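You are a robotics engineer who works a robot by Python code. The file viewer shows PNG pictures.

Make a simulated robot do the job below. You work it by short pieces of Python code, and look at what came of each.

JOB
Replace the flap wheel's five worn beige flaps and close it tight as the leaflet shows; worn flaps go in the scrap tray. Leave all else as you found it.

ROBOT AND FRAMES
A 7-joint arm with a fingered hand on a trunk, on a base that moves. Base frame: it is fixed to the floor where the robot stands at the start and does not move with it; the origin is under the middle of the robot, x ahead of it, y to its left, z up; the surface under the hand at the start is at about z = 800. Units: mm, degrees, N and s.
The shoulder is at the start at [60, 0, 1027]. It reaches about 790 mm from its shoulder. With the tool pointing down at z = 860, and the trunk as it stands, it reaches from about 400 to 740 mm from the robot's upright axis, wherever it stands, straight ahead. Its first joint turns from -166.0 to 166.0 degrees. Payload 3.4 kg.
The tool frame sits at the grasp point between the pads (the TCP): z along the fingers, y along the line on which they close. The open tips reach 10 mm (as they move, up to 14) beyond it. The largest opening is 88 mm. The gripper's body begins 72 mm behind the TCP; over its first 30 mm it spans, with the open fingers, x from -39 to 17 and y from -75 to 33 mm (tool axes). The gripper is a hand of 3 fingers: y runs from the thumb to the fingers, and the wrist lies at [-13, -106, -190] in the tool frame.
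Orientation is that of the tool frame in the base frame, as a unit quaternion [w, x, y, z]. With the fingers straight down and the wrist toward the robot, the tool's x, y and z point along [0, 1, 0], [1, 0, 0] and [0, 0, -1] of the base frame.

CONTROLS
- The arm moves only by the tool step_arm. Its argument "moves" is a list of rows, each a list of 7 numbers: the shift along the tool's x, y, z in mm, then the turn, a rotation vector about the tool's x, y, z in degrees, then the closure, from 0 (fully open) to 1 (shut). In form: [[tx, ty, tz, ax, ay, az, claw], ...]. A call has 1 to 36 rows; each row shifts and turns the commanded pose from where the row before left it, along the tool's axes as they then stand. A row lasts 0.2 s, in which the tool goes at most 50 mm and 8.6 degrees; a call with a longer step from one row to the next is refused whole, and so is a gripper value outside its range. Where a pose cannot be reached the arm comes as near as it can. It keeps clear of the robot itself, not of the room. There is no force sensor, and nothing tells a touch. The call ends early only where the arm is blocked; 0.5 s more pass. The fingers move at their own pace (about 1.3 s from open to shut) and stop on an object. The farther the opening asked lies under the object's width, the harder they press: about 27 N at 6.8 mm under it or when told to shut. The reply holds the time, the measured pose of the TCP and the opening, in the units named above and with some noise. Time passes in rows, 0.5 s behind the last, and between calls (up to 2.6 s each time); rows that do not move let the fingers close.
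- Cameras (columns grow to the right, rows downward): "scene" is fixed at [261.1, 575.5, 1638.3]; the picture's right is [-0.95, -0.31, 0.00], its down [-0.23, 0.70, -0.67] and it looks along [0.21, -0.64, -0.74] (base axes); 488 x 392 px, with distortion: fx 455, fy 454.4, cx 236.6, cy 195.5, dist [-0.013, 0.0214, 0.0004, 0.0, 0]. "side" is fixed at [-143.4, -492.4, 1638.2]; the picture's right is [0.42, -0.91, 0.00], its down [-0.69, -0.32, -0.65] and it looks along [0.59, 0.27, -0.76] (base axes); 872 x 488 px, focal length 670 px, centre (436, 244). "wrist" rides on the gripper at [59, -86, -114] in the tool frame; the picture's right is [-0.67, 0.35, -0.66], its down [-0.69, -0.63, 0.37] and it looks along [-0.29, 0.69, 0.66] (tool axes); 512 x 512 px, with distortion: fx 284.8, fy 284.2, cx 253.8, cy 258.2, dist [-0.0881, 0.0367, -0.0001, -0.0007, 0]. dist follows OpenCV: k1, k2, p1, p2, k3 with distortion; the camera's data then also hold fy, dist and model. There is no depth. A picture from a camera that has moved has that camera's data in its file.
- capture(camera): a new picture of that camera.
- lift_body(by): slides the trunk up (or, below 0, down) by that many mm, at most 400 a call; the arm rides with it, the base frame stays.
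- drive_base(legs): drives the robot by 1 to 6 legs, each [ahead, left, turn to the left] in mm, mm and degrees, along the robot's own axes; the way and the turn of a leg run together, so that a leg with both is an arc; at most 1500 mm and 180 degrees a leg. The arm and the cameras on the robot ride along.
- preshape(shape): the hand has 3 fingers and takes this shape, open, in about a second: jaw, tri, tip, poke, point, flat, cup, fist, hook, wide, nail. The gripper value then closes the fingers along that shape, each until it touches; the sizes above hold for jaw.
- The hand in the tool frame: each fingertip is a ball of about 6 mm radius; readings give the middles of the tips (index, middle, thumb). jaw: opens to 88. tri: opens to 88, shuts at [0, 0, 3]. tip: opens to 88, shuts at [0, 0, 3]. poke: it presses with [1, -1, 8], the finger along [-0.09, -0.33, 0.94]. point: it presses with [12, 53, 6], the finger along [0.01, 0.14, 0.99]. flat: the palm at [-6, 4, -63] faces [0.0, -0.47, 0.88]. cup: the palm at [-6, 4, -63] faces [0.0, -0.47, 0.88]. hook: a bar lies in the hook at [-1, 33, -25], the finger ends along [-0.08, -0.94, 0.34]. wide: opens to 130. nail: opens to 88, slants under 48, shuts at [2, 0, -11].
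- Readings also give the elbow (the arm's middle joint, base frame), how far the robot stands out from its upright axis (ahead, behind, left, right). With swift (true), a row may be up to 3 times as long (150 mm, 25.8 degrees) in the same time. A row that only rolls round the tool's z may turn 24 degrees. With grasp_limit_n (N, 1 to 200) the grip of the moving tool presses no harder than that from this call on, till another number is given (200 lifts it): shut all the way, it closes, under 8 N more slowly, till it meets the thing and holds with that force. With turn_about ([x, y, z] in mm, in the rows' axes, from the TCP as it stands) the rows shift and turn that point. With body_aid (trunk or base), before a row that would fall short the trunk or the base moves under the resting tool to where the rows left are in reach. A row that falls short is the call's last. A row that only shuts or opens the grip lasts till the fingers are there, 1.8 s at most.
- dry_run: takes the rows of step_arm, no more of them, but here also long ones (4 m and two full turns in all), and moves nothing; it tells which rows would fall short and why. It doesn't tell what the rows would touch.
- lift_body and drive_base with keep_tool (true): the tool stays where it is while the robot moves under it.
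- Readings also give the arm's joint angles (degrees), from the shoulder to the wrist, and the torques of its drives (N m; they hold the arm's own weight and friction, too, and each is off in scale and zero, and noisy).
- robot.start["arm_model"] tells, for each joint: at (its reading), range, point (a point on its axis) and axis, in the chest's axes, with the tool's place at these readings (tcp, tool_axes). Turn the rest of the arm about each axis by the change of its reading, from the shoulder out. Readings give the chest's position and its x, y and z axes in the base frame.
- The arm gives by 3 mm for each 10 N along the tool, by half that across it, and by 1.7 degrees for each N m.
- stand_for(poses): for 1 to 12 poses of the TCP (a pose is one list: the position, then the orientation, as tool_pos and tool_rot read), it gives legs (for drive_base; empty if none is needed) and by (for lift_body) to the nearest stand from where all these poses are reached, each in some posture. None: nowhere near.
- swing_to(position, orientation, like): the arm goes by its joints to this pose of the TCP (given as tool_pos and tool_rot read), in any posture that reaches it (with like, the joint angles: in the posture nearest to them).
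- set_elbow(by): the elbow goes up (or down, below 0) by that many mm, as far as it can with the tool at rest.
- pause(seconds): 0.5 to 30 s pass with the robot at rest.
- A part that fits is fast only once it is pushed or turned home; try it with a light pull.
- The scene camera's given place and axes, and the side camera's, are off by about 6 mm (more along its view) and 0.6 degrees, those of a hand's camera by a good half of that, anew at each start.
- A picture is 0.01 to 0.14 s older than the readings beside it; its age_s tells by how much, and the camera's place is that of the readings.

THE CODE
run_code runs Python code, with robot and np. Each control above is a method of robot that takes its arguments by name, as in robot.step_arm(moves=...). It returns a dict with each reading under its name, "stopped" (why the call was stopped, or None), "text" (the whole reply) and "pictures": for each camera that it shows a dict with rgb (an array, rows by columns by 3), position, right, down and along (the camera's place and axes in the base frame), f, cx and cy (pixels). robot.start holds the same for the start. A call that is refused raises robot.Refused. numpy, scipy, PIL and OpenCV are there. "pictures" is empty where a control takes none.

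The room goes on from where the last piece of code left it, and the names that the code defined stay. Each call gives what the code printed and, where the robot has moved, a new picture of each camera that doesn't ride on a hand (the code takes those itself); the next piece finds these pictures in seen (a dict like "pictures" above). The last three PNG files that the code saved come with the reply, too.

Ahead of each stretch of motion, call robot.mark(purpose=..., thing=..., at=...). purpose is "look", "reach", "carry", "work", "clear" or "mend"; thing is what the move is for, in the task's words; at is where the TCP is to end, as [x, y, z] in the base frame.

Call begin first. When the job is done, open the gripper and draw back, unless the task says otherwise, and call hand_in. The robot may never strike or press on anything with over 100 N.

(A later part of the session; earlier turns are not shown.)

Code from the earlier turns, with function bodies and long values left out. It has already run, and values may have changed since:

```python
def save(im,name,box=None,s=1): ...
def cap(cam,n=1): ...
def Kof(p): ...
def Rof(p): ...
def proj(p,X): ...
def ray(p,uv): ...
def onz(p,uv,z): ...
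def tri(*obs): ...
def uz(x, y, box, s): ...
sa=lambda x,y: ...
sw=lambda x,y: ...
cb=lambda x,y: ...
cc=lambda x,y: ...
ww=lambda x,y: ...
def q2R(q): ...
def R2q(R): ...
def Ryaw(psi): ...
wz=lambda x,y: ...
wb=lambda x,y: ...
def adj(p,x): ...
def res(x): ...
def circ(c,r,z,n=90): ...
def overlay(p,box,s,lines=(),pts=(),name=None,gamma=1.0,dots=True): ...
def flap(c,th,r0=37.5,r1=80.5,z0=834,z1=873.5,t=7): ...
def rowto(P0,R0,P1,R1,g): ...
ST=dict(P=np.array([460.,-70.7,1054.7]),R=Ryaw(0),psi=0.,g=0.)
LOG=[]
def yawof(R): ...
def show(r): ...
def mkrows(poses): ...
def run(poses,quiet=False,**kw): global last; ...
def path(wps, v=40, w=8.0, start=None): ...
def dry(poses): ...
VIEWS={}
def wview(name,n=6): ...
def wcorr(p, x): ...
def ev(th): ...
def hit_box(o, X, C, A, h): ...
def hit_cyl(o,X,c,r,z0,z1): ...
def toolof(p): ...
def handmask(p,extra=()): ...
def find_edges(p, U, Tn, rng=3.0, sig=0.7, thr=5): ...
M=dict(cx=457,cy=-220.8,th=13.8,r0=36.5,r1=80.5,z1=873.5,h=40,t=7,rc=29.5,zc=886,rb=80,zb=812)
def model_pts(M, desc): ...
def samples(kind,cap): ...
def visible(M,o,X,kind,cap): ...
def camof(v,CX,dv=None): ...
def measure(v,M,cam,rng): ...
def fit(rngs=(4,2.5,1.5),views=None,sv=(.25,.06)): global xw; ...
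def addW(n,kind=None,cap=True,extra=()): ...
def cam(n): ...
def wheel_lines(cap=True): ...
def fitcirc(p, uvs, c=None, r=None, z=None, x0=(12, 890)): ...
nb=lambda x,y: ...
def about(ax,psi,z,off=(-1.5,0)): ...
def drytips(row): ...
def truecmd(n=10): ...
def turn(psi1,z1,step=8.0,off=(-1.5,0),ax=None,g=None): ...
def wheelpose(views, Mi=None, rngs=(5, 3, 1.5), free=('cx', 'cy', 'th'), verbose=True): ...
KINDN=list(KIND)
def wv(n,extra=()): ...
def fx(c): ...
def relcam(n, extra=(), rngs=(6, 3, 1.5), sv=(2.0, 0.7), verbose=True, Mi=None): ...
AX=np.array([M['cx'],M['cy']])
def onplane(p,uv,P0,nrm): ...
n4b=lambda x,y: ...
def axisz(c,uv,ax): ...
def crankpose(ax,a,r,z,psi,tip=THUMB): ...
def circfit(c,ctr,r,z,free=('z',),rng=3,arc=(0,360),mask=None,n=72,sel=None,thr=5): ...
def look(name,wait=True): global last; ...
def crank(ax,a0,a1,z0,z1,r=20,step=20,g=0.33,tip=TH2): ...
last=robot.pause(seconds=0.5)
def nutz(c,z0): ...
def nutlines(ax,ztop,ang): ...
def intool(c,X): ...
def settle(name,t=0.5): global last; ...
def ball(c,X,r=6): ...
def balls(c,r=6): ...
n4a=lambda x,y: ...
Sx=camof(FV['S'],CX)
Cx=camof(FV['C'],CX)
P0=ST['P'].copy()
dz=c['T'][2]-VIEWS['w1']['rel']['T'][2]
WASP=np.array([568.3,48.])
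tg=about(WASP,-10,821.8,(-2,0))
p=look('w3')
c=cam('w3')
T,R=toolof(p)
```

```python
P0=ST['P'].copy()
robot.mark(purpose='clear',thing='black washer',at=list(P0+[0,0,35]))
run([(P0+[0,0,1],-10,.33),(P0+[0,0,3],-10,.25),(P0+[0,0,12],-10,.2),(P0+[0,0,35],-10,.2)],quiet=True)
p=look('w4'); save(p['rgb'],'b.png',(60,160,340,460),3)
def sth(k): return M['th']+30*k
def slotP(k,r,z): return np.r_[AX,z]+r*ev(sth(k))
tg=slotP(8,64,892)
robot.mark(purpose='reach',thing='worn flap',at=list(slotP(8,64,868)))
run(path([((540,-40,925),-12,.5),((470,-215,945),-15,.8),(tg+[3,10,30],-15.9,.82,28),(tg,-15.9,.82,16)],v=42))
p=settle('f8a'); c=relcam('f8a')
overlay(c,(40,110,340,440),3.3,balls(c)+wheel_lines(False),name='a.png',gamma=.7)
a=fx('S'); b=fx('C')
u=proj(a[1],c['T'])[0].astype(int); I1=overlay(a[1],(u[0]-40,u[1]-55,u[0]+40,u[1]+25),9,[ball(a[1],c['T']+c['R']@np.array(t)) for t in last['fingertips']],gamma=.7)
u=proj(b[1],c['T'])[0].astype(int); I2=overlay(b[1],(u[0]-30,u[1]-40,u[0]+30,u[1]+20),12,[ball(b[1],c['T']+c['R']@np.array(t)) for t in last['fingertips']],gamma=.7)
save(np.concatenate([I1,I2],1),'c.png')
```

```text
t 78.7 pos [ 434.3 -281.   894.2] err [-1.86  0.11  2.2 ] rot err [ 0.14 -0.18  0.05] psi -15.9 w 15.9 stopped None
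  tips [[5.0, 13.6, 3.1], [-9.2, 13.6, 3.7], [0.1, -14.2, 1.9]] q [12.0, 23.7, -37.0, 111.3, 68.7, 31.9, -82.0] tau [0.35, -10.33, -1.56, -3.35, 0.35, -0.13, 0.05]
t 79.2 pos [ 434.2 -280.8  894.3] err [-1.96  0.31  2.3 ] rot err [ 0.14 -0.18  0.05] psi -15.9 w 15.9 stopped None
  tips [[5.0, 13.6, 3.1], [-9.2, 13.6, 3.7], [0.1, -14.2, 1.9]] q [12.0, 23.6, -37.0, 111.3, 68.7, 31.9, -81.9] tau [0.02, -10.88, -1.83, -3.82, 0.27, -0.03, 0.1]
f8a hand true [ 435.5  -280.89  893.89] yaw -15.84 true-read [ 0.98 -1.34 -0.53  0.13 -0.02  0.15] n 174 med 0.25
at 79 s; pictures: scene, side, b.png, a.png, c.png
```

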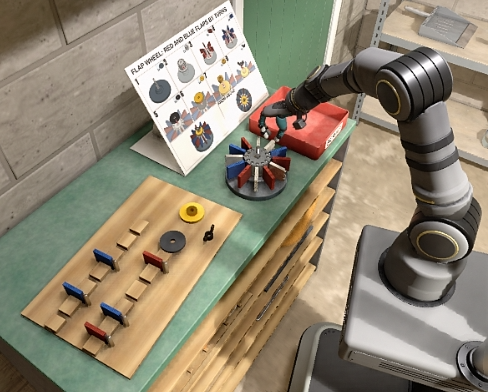

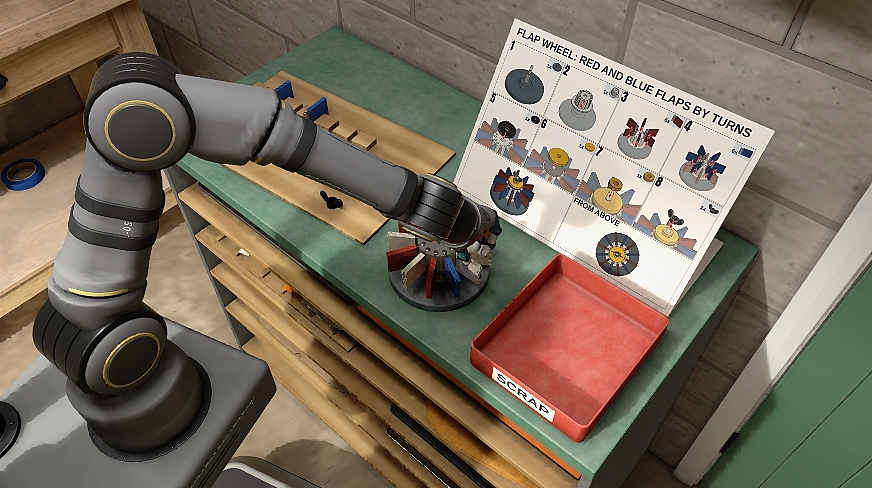

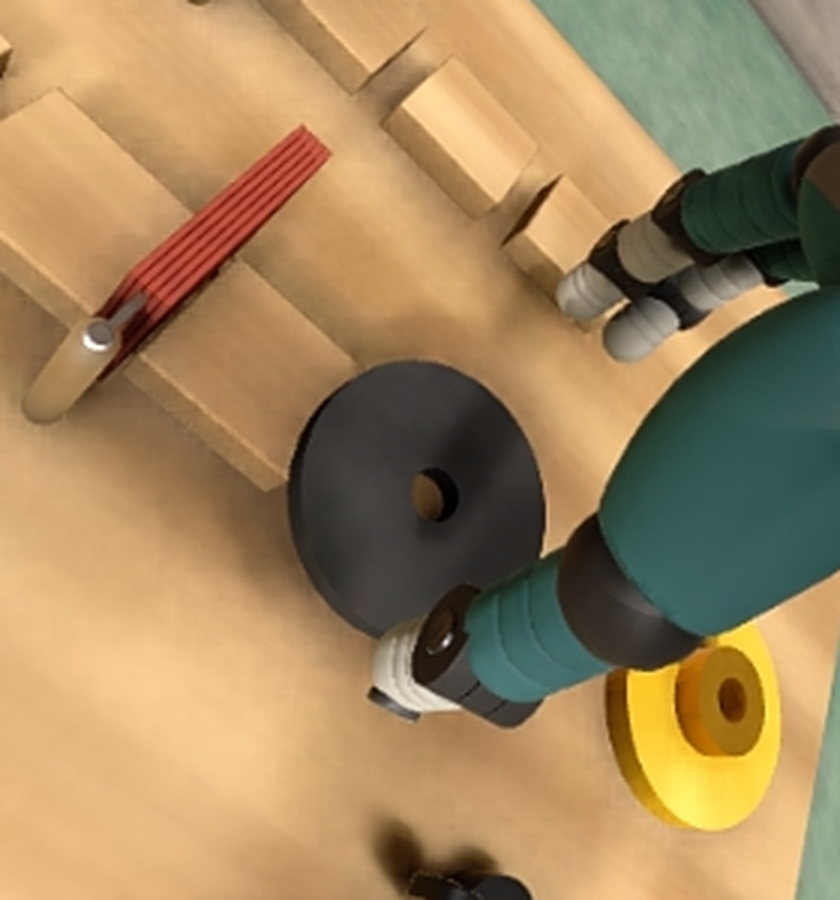

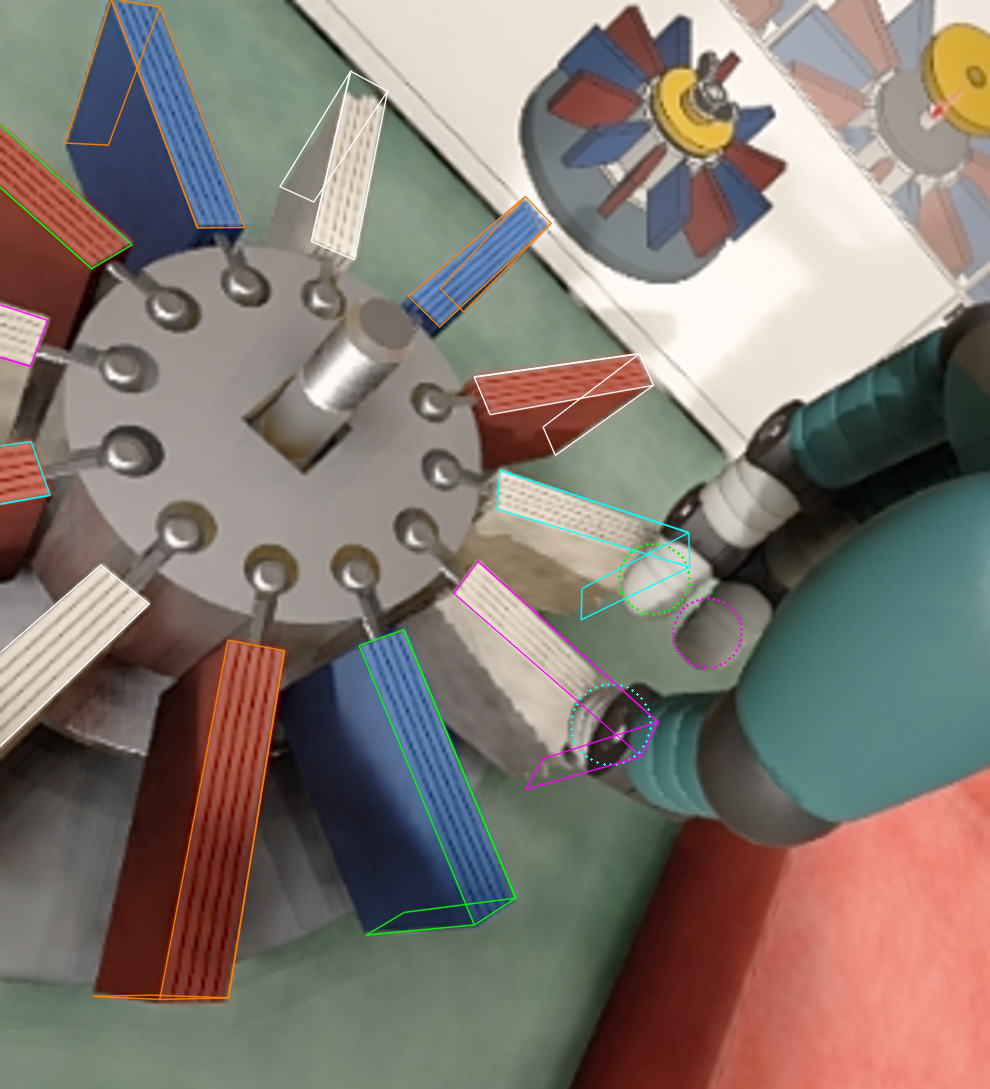

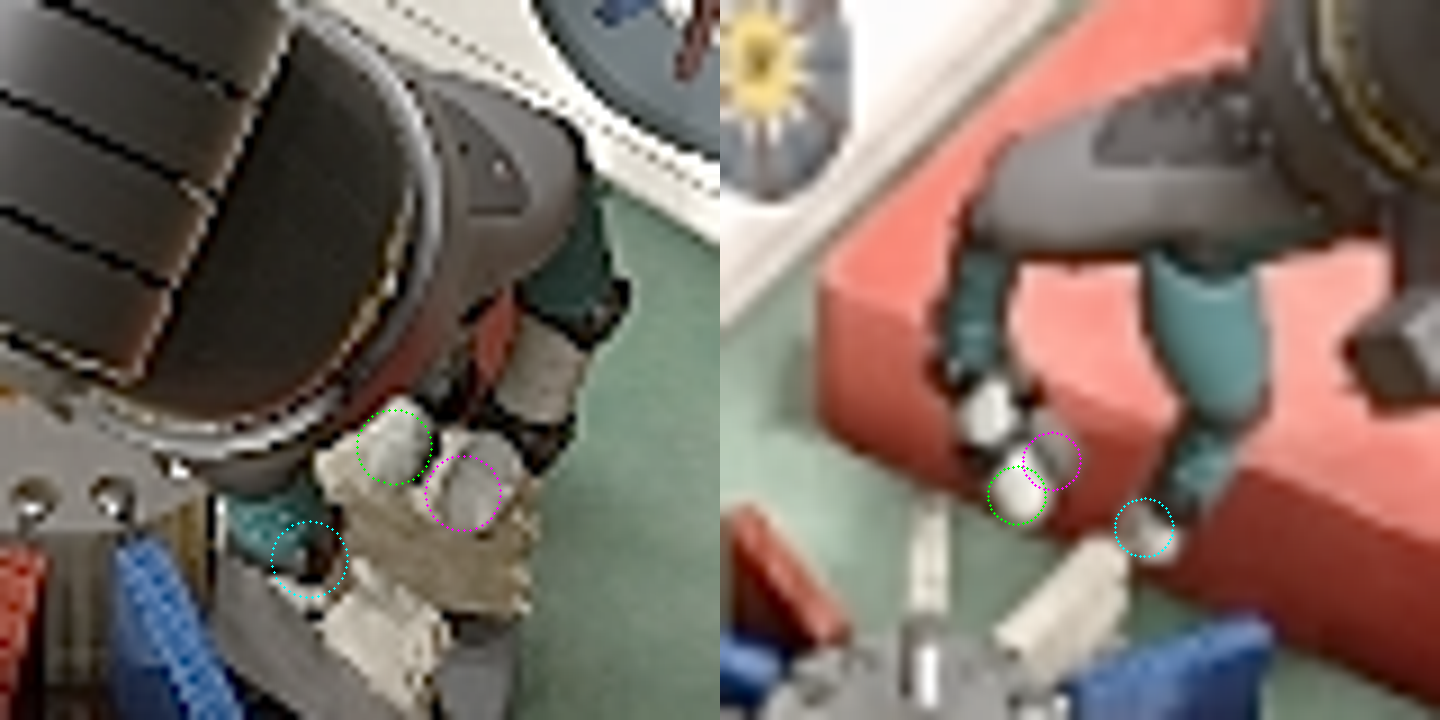

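```python
u=proj(b[1],c['T'])[0].astype(int); f=lambda x,y:uz(x-720,y,(u[0]-30,u[1]-40),12)
for nm,x0,pts in[('index back',5,[(1015,522),(988,490),(962,455),(950,400),(932,340)]),('index front',5,[(1045,500),(1020,440),(1008,370)]),('thumb back',0,[(1160,565),(1182,545),(1215,505),(1240,450),(1268,400)]),('thumb front',0,[(1122,530),(1160,480),(1185,420),(1150,330)])]:
    print(nm,[intool(c,onplane(b[1],f(*q),c['T']+c['R'][:,0]*x0,c['R'][:,0]))[1:].round(0).tolist() for q in pts])
print('flap8 in tool',intool(c,slotP(8,64,872.5)))
print('tray',tri((Sx,(472,346)),(Cx,cc(1035,738))),tri((Sx,(582,428)),(Cx,cc(1195,553))),tri((Sx,(668,316)),(Cx,cc(925,455))), onz(Sx,(559,256),845))
# keyholes
hz=lambda x,y:(40+x,110+y)
overlay(c,(55,175,195,305),8,[circ(slotP(k,24,0),4.8,875,30) for k in range(12)]+[circ(AX,32.6,875)]+[circ(slotP(k,24,0),2.2,873,30) for k in range(12)],name='a.png',gamma=.8)
```

```text
index back [[14.0, 10.0], [21.0, 5.0], [27.0, -1.0], [31.0, -14.0], [36.0, -28.0]]
index front [[7.0, 1.0], [14.0, -12.0], [18.0, -28.0]]
thumb back [[-19.0, 10.0], [-23.0, 2.0], [-30.0, -12.0], [-34.0, -28.0], [-39.0, -44.0]]
thumb front [[-9.0, 5.0], [-17.0, -12.0], [-21.0, -30.0], [-11.0, -49.0]]
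flap8 in tool [-0.06  0.64 21.39]
tray (array([ 321.69, -331.56,  843.42]), [1.4, 1.4]) (array([ 265.07, -503.83,  851.76]), [1.6, 1.6]) (array([ 445.77, -556.46,  861.53]), [18.4, 18.4]) [ 521.71 -390.05  845.  ]
at 79 s; pictures: a.png
```

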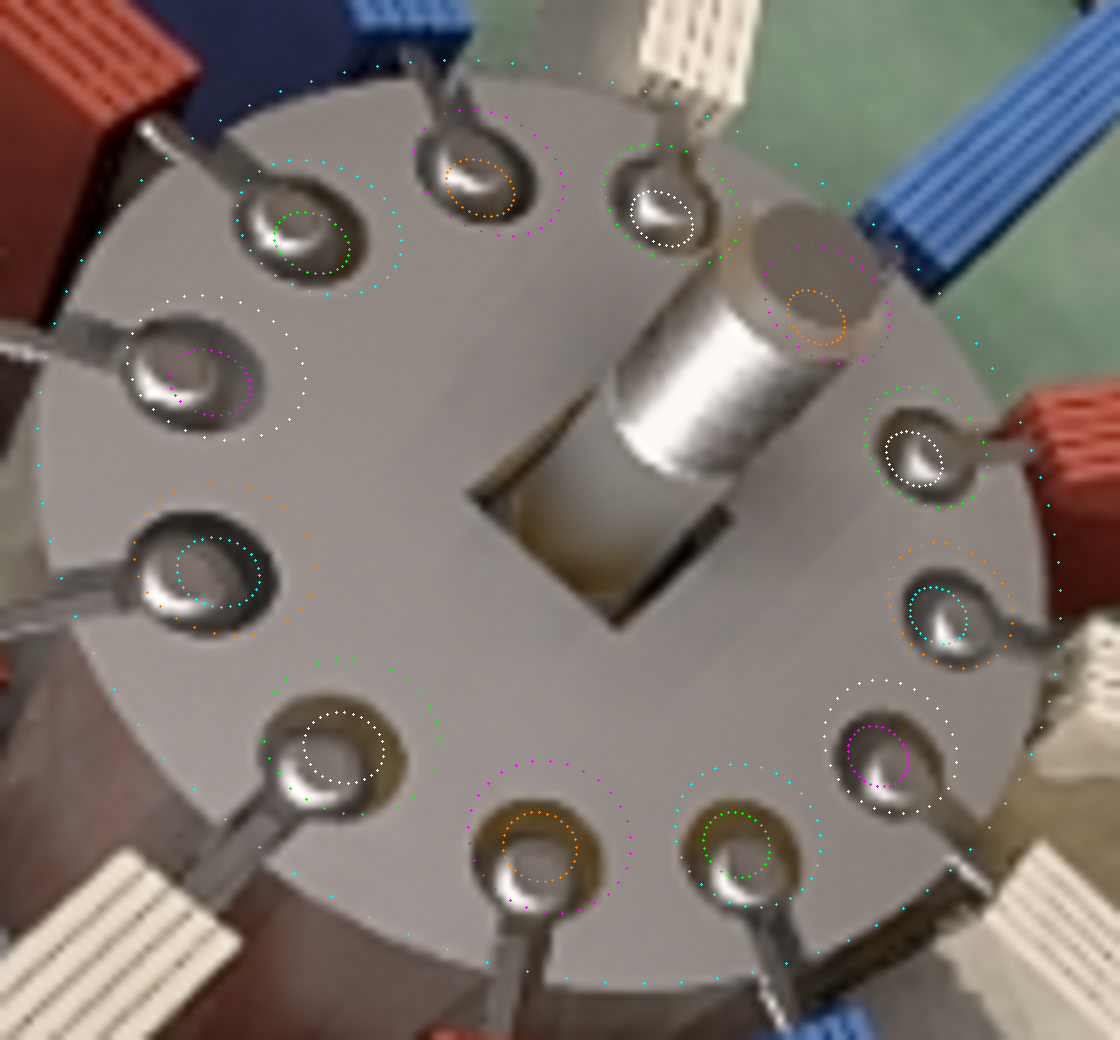

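```python
def corr(c,target,zb=0.):
    # commanded position that should put the true TCP at target, given the present error
    return ST['P']+(np.array(target)-c['T'])+[0,0,zb]
tg=corr(c,slotP(8,64,868))
psi=ST['psi']
run([(np.r_[tg[:2],z],psi,g) for z,g in[(883,.85),(874,.85),(tg[2]+2,.85),(tg[2],.85)]])
p=look('f8b'); c=relcam('f8b'); print('flap in tool',intool(c,slotP(8,64,872.5)))
overlay(c,(120,180,320,400),5,balls(c),name='a.png',gamma=.7)
```

```text
t 80.5 pos [ 435.7 -281.1  868. ] err [-1.12  0.24  1.89] rot err [ 0.14 -0.18  0.05] psi -15.9 w 13.9 stopped None
  tips [[4.5, 12.8, 2.9], [-9.4, 13.0, 3.3], [0.8, -13.0, 1.6]] q [15.1, 27.1, -33.5, 111.6, 75.7, 30.3, -88.8] tau [0.32, -11.67, -1.66, -3.39, 0.34, 0.06, 0.03]
f8b hand true [ 437.95 -281.52  868.26] yaw -15.82 true-read [ 0.36 -0.04 -0.53  0.2  -0.06  0.05] n 158 med 0.35
flap in tool [-0.09 -1.81 -4.25]
at 80 s; pictures: scene, side, a.png
```

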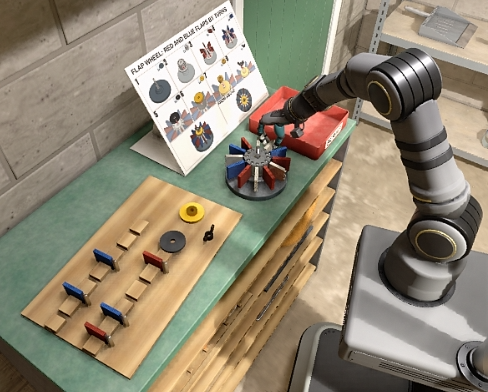

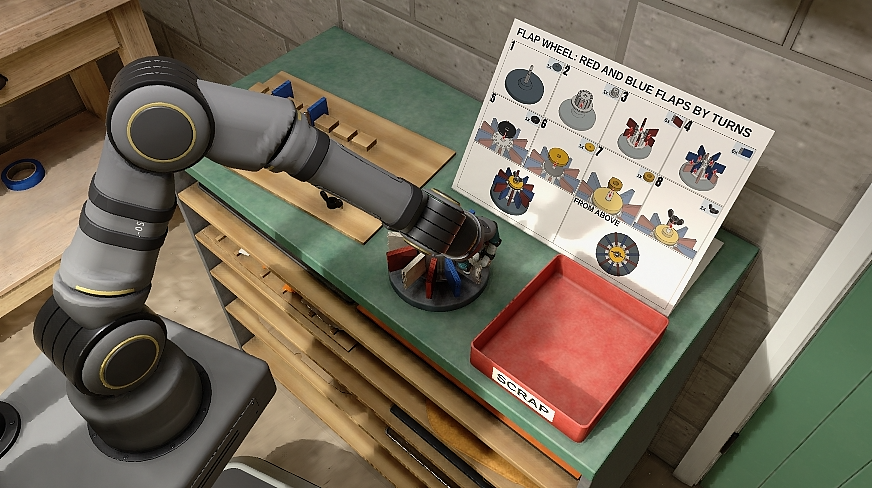

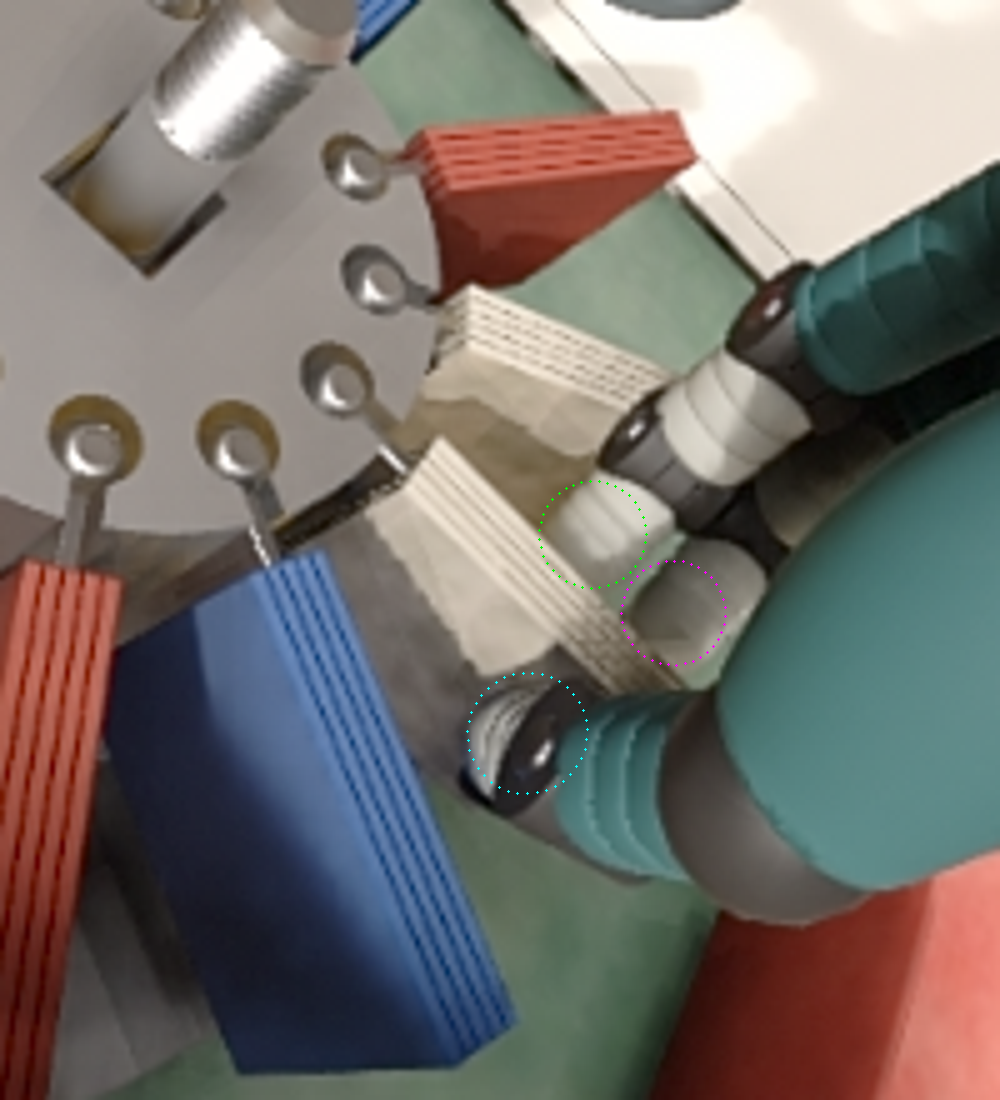

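```python
P0=ST['P']+ST['R']@np.array([0,-1.2,0])
run([(P0,psi,.9),(P0,psi,1.),(P0,psi,1.)],grasp_limit_n=7)
robot.mark(purpose='carry',thing='worn flap',at=list(P0+[0,0,52]))
run([(P0+[0,0,z],psi,1.0) for z in(2,6,11,16,21)])
p=look('f8c'); c=relcam('f8c',extra=[[(170,230),(280,230),(280,375),(170,375)]])
overlay(c,(60,130,320,420),3.8,balls(c)+wheel_lines(False),name='a.png',gamma=.7)
```

```text
t 82.0 pos [ 435.2 -282.5  868.2] err [-0.47 -1.49  2.09] rot err [ 0.14 -0.18  0.05] psi -15.9 w 5.2 stopped None
  tips [[6.3, 6.8, 3.3], [-10.1, 8.6, 3.5], [0.1, -9.1, 2.7]] q [15.2, 27.0, -33.4, 111.8, 75.8, 30.3, -89.1] tau [-0.12, -11.27, -2.05, -3.58, 0.19, -0.03, 0.1]
t 83.6 pos [ 436.1 -281.4  889.7] err [ 0.43 -0.39  2.59] rot err [ 0.05 -0.25 -0.04] psi -15.9 w 5.0 stopped None
  tips [[6.3, 6.8, 3.3], [-8.7, 8.2, 3.1], [0.1, -9.1, 2.7]] q [13.0, 24.2, -35.9, 111.1, 69.6, 31.5, -82.8] tau [-0.28, -11.33, -2.07, -3.64, 0.22, 0.02, 0.12]
f8c hand true [ 437.06 -281.81  888.92] yaw -15.86 true-read [ 0.09  0.27 -1.07  0.24 -0.01  0.02] n 151 med 0.27
at 84 s; pictures: scene, side, a.png
```

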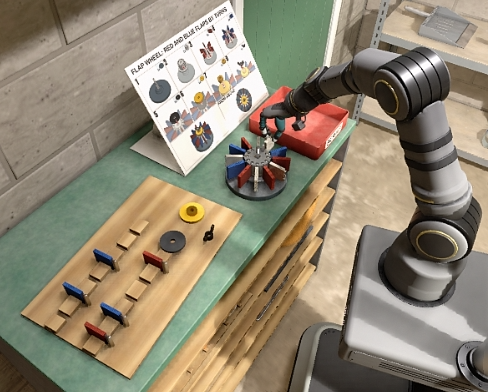

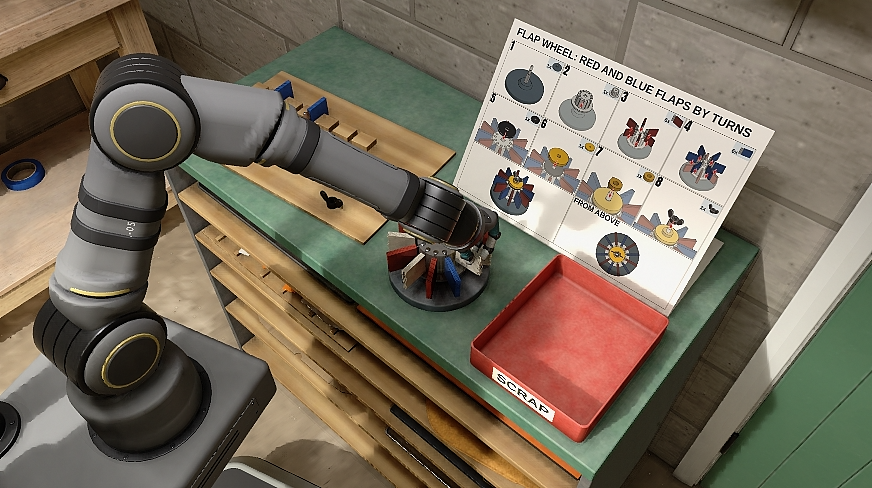

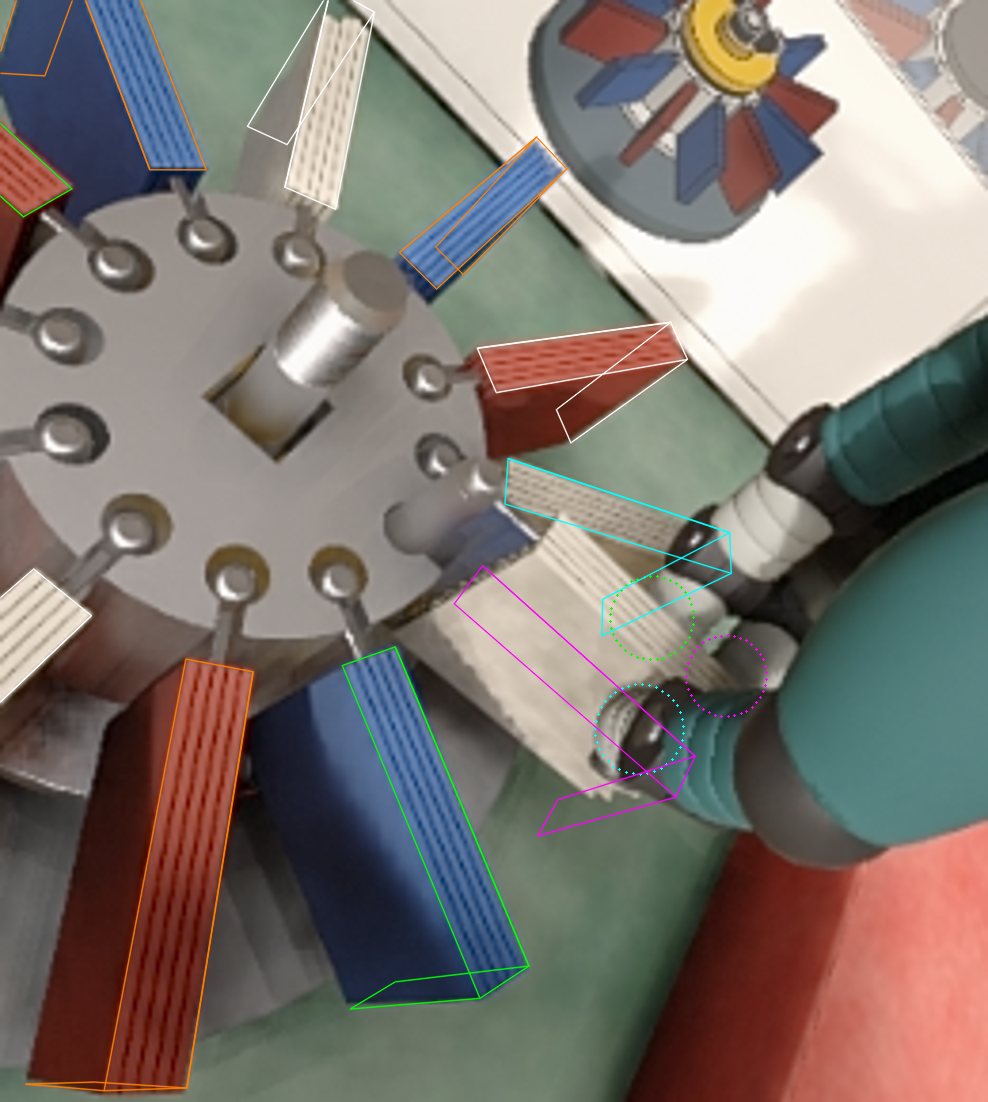

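```python
TA=np.array([322,-332.]); ta=np.array([.96,-.28]); tb=np.array([-.28,-.96])
def trayP(a,b,z): return np.r_[TA+a*ta+b*tb,z]
def to_tray(P0,spot,psi2,start_z):
    psi=ST['psi']; tg=trayP(spot[0],spot[1],839)
    robot.mark(purpose='carry',thing='worn flap',at=list(tg))
    up=[(P0+[0,0,z],psi,1.0) for z in start_z]
    top=up[-1][0]; return tg,up,top
tg=trayP(60,135,839); robot.mark(purpose='carry',thing='worn flap',at=list(tg))
up=[(P0+[0,0,z],psi,1.0) for z in(27,34,41,49)]
run(up+path([(P0+[-3,-12,60],psi,1,14),(tg+[12,35,58],psi,1,36),(tg+[0,0,14],psi,1,25),(tg,psi,1,10)],start=up[-1]))
p=look('f8d'); save(p['rgb'],'a.png',s=2)
```

```text
t 86.5 pos [ 340.9 -479.4  841. ] err [-0.9 -1.   2. ] rot err [ 0.21 -0.27  0.05] psi -15.9 w 5.0 stopped None
  tips [[6.3, 6.8, 3.3], [-8.7, 8.2, 3.1], [1.0, -9.4, 2.4]] q [47.3, 53.4, -34.3, 75.7, 75.4, 55.1, -94.7] tau [-0.24, -16.58, -2.96, -3.29, 0.51, -0.04, 0.01]
at 87 s; pictures: scene, side, a.png
```

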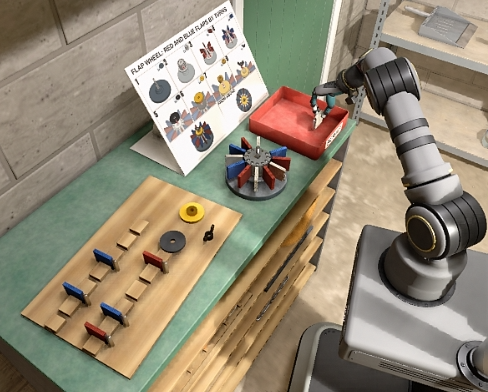

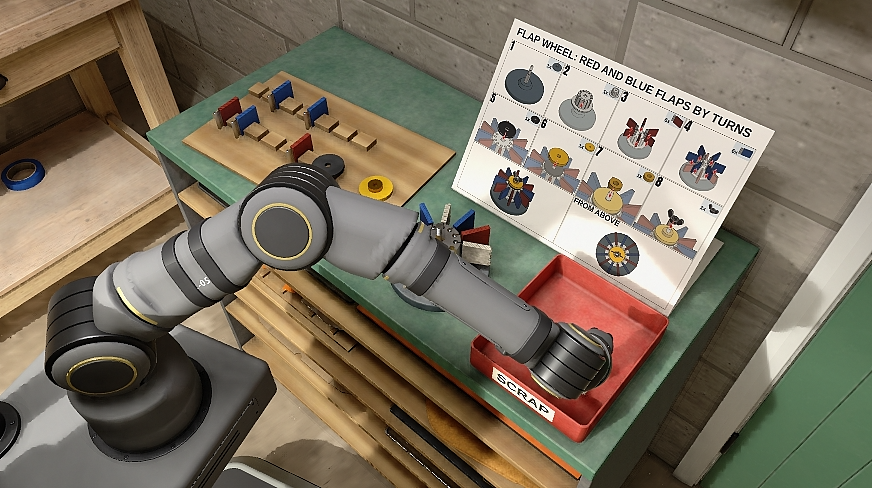

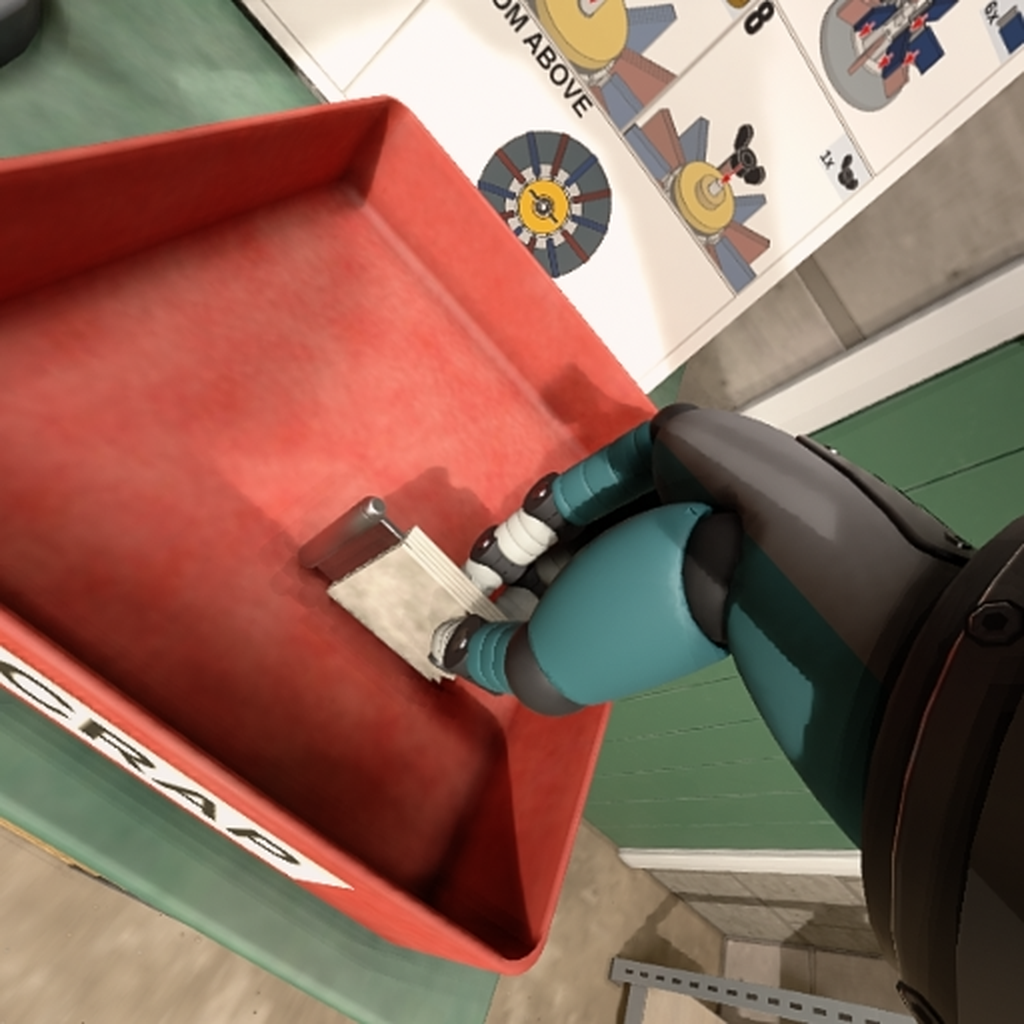

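```python
HELD=[[(150,225),(280,225),(280,375),(150,375)]]
def release_tray():
    P0=ST['P'].copy(); psi=ST['psi']
    robot.mark(purpose='clear',thing='worn flap',at=list(P0+[0,0,40]))
    run([(P0,psi,.72),(P0+[0,0,4],psi,.7),(P0+[0,0,22],psi,.7)],quiet=True) if False else None
    return [(P0,psi,.72),(P0+[0,0,4],psi,.7),(P0+[0,0,22],psi,.7)]
def reach_worn(k,psi,r,via,name):
    pre=release_tray(); run(pre,quiet=True)
    tg=slotP(k,r,890); robot.mark(purpose='reach',thing='worn flap',at=list(slotP(k,r,868)))
    run(path(via+[(tg+[0,0,22],psi,.85,28),(tg,psi,.85,16)],v=42))
    p=look(name+'a'); c=relcam(name+'a'); tg=corr(c,slotP(k,r,868))
    assert np.linalg.norm(tg[:2]-ST['P'][:2])<5
    run([(np.r_[tg[:2],z],psi,.85) for z in(882,874,tg[2]+2,tg[2])])
    p=look(name+'b'); c=relcam(name+'b'); d=intool(c,slotP(k,r,872.5)); print('flap in tool',d)
    overlay(c,(120,180,320,400),4,balls(c),name='a.png',gamma=.7)
    assert abs(d[1])<3.5 and d[2]<-2.5
    P0=ST['P']+ST['R']@np.array([0,.8*d[1]+.3,0])
    run([(P0,psi,.9),(P0,psi,1.),(P0,psi,1.)],grasp_limit_n=7)
    return P0
KINDN[8]='-'
P0=reach_worn(9,14.1,64,[((385,-410,900),-5,.8)],'f9')
p=look('f9c'); c=relcam('f9c'); overlay(c,(120,180,320,400),4,balls(c),name='b.png',gamma=.7)
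```

```text
t 90.9 pos [ 469.1 -281.1  890.9] err [-0.18  0.51  0.9 ] rot err [-0.02  0.16 -0.13] psi 14.1 w 15.4 stopped None
  tips [[5.0, 12.7, 2.4], [-8.5, 13.5, 2.7], [-0.1, -13.1, 2.0]] q [23.3, 35.9, -29.5, 91.7, 64.4, 54.7, -98.5] tau [0.21, -13.39, -1.82, -3.48, 0.46, 0.0, 0.0]
f9a hand true [ 469.42 -281.04  891.75] yaw 14.06 true-read [-0.18  0.48  0.28  0.18 -0.15  0.02] n 164 med 0.27
t 92.1 pos [ 469.5 -281.6  868.3] err [0.35 0.58 2.05] rot err [-0.02  0.16 -0.13] psi 14.1 w 15.5 stopped None
  tips [[5.0, 12.7, 2.4], [-8.5, 13.5, 2.7], [-0.1, -13.1, 2.0]] q [24.7, 38.5, -27.8, 92.3, 66.9, 52.9, -101.8] tau [-0.11, -14.05, -1.58, -3.2, 0.46, 0.04, 0.01]
f9b hand true [ 469.21 -282.46  868.38] yaw 14.08 true-read [ 0.84 -0.89  0.57  0.12 -0.25  0.13] n 150 med 0.24
flap in tool [ 0.8   0.28 -4.12]
t 93.3 pos [ 469.9 -282.1  867.2] err [ 0.24 -0.04  0.95] rot err [-0.02  0.16 -0.13] psi 14.1 w 9.1 stopped None
  tips [[5.2, 7.6, 2.9], [-8.8, 7.9, 2.7], [0.5, -9.3, 0.8]] q [24.7, 38.7, -27.7, 92.0, 66.9, 52.9, -101.7] tau [-0.01, -14.23, -2.17, -3.7, 0.42, 0.03, 0.05]
f9c hand true [ 470.13 -282.48  867.03] yaw 14.06 true-read [-0.37  0.97  0.05  0.3  -0.21  0.06] n 150 med 0.23
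at 93 s; pictures: scene, side, a.png, b.png
```

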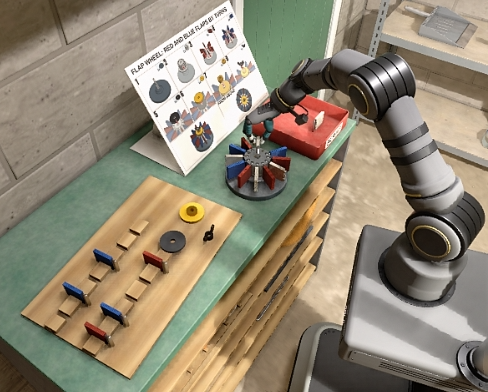

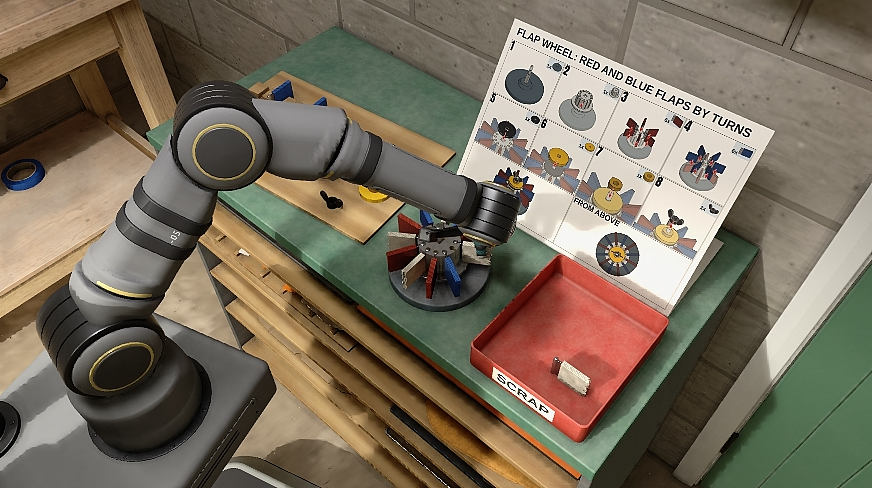

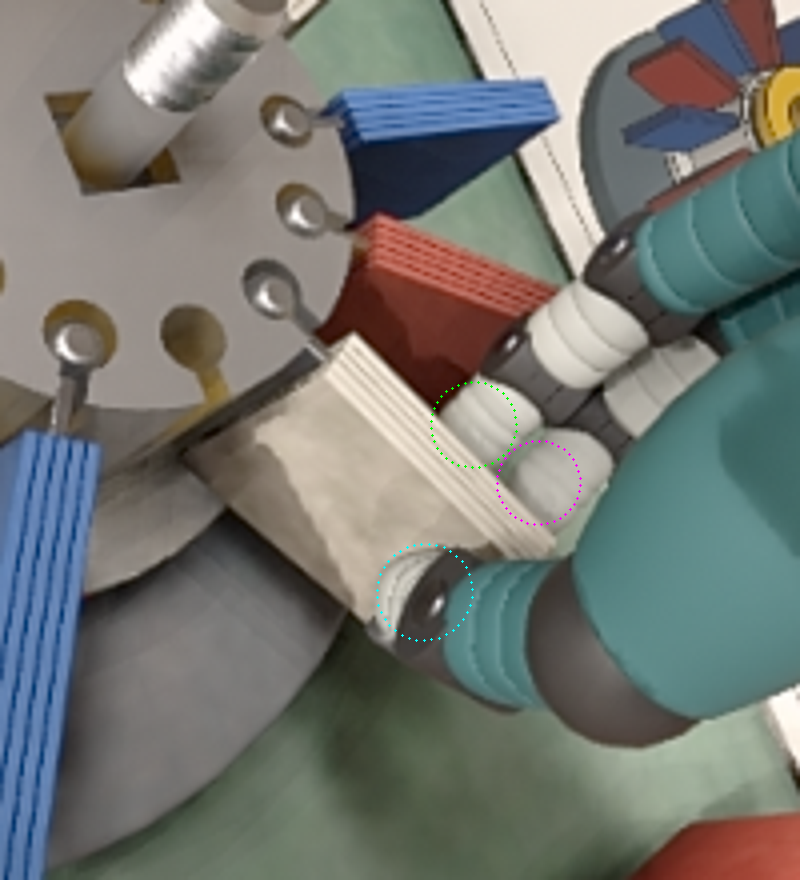

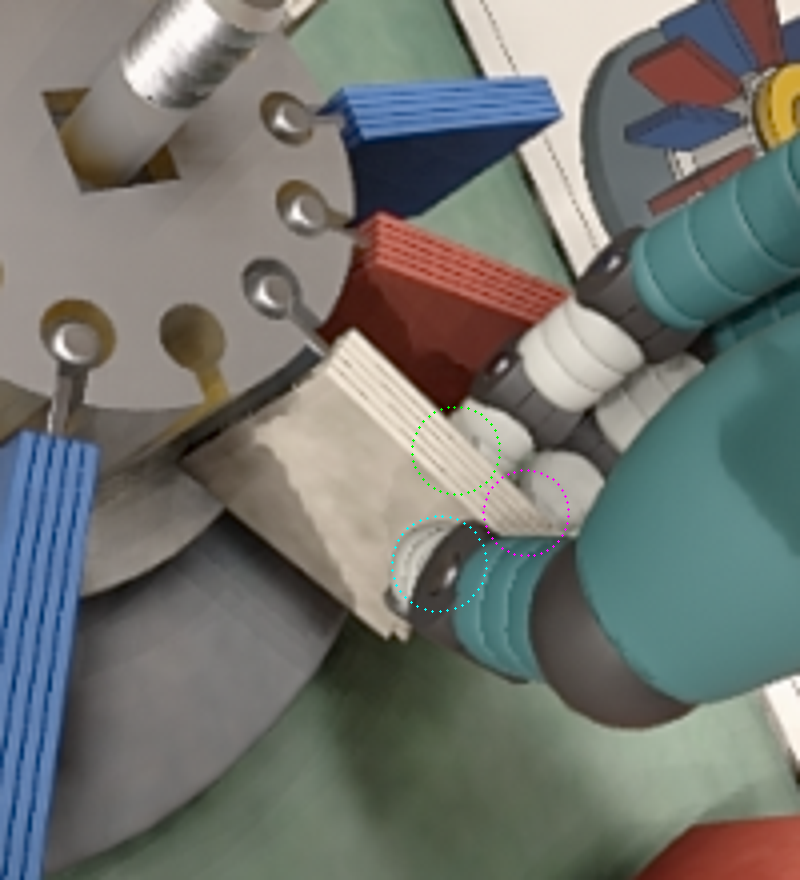

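```python
def pull_to_tray(k,P0,spot,via,psi2=None):
    psi=ST['psi']; psi2=psi if psi2 is None else psi2
    tg=trayP(spot[0],spot[1],839); robot.mark(purpose='carry',thing='worn flap',at=list(tg))
    up=[(P0+[0,0,z],psi,1.0) for z in(2,6,11,17,24,31,39,48)]
    run(up+path(via+[(tg+[8,25,58],psi2,1,38),(tg+[0,0,14],psi2,1,25),(tg,psi2,1,10)],start=up[-1]))
    KINDN[k]='-'; p=look('t%d'%k); save(p['rgb'],'c.png',s=1.5)
pull_to_tray(9,P0,(125,135),[(P0+[0,-12,60],14.1,1,14)])
assert last['grip_width']>3
P0=reach_worn(3,14.1,68,[((420,-420,915),14.1,.8),((432,-225,945),14.1,.85)],'f3')
p=look('f3c'); c=relcam('f3c'); overlay(c,(120,180,320,400),4,balls(c),name='b.png',gamma=.7)
```

```text
time: 97.0
tool_pos: [412.1, -476.9, 889.9]
tool_rot: [0.001, 0.616, 0.788, 0.002]
grip_width: 7.3
shape: jaw
fingertips: [[5.3, 7.4, 2.8], [-8.8, 7.9, 2.7], [-0.1, -9.3, 1.5]]
joint angles: [61.3, 80.1, -29.2, 9.7, 65.3, 85.2, -81.1]
joint torques: [-0.13, -19.29, -0.06, -3.49, 0.51, -0.14, 0.03]
elbow: [173.3, -237.6, 1044.2]
out of reach, approached as far as the arm can: row 15 (row 15: the arm is stretched; short by 25.0 mm and 0.0 degrees)
joints allow a turn about the tool's z of: [0.0, 0.0]
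trunk travel left (down, up): [-500.0, 90.0]
robot x, y, heading: [-2.7, -1.6, 0.0]
stands out: [456.0, 245.0, 239.0, 564.0]
chest position: [-0.2, -0.4, 1026.8]
chest axes: [[1.0, -0.0001, 0.0004], [0.0001, 1.0, 0.0005], [-0.0004, -0.0005, 1.0]]
t 97.0 pos [ 412.1 -476.9  889.9] err [ 7.9 19.7 50.9] rot err [ 0.11 -0.23 -0.13] psi 14.1 w 7.3 stopped None
  tips [[5.3, 7.4, 2.8], [-8.8, 7.9, 2.7], [-0.1, -9.3, 1.5]] q [61.3, 80.1, -29.2, 9.7, 65.3, 85.2, -81.1] tau [-0.13, -19.29, -0.06, -3.49, 0.51, -0.14, 0.03]
t 102.0 pos [ 443.  -132.9  941.9] err [ 5.96 20.71 51.9 ] rot err [-0.14 -0.18 -0.04] psi 14.1 w 13.8 stopped None
  tips [[5.3, 12.8, 3.7], [-8.5, 13.1, 2.7], [-0.1, -13.5, 2.0]] q [6.5, 5.8, -25.5, 120.2, 50.1, 37.6, -81.7] tau [0.29, -7.62, -0.19, -3.84, 0.41, -0.11, 0.02]
f3a hand true [ 443.89 -132.68  943.03] yaw 13.88 true-read [ 1.5  -1.04  0.79 -0.08  0.31 -0.22] n 102 med 0.24
Traceback (most recent call last):
  File "code44", line 10, in <module>
    P0=reach_worn(3,14.1,68,[((420,-420,915),14.1,.8),((432,-225,945),14.1,.85)],'f3')
  File "code43", line 13, in reach_worn
    assert np.linalg.norm(tg[:2]-ST['P'][:2])<5
           ^^^^^^^^^^^^^^^^^^^^^^^^^^^^^^^^^^^^
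AssertionError
at 102 s; pictures: scene, side, c.png
```

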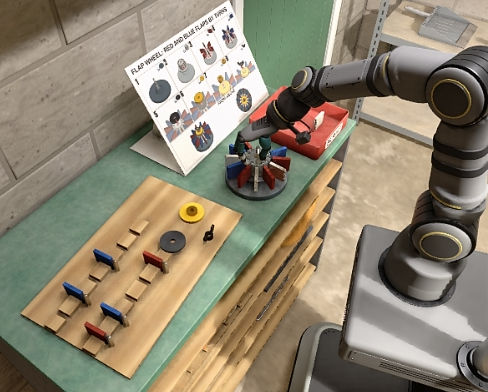

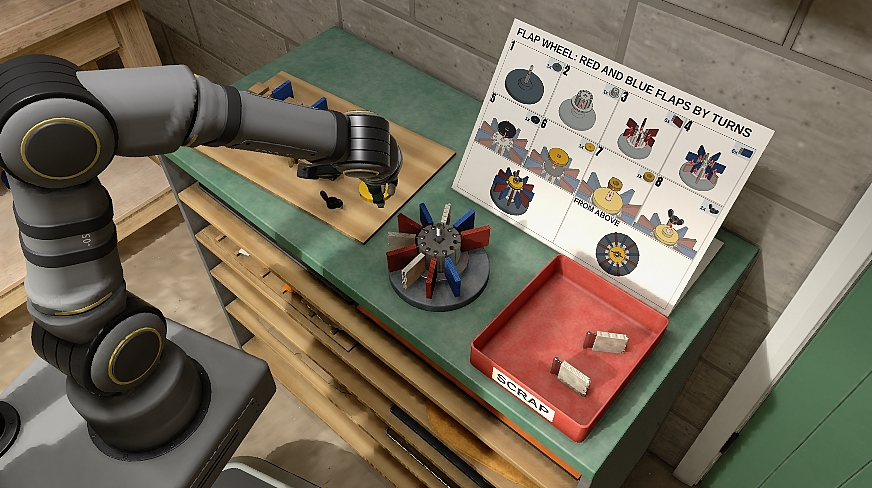

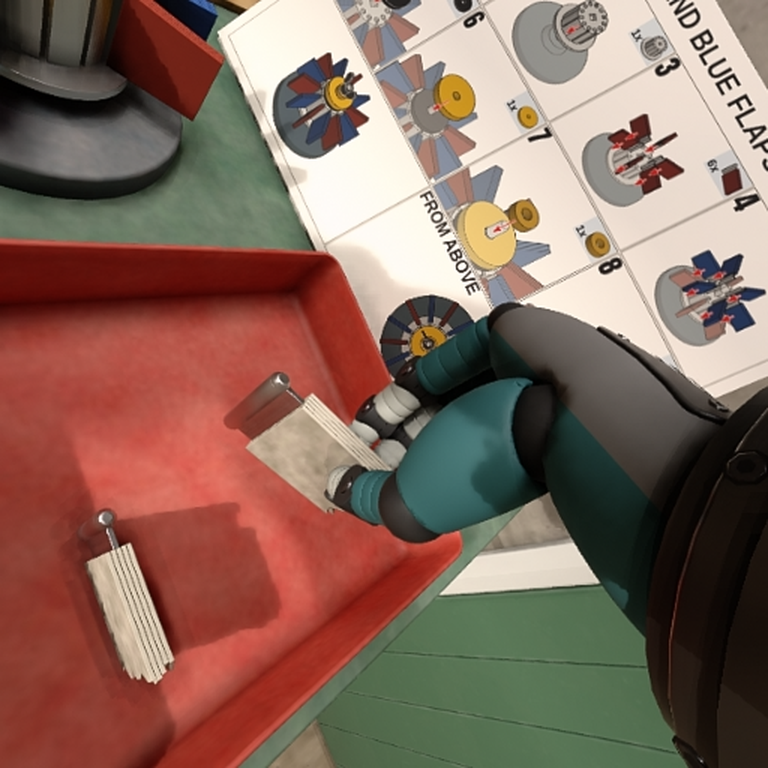

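```python
def run(poses,quiet=False,check=True,**kw):
    global last
    for i in range(0,len(poses),36):
        ch=poses[i:i+36]; rows=mkrows(ch)
        if check:
            t=robot.dry_run(moves=rows)['text']
            if 'every row is in reach' not in t: raise RuntimeError('not run: '+t)
        r=robot.step_arm(moves=rows,**kw)
        ST.update(P=np.array(ch[-1][0],float),psi=ch[-1][1],R=Ryaw(ch[-1][1]),g=ch[-1][2]); last=r
        LOG.append((dict(ST),{k:v for k,v in r.items() if k!='pictures'}))
        if r['stopped'] or 'short' in r['text'] or 'out of reach' in r['text']: raise RuntimeError(r['text'])
    if not quiet: show(r)
    return r
last=robot.pause(seconds=.5)
tc=truecmd(); print(tc,last['tool_pos'])
# commanded orientation from long dry rows
tp=np.array(last['fingertips']).mean(0)
ex=(drytips([1500,0,0,0,0,0,ST['g']]).mean(0)-drytips([-1500,0,0,0,0,0,ST['g']]).mean(0))/3000
ez=(drytips([0,0,1500,0,0,0,ST['g']]).mean(0)-drytips([0,0,-1500,0,0,0,ST['g']]).mean(0))/3000
print(np.degrees(np.arctan2(ex[1],ex[0]))-90,np.degrees(ex[2]),np.degrees(ez[:2]))
```

```text
[ 442.31 -133.79  941.05] [442.9, -133.0, 942.1]
14.07021207312222 -0.01909859317102744 [ 0.03 -0.02]
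at 102 s; pictures: scene, side
```

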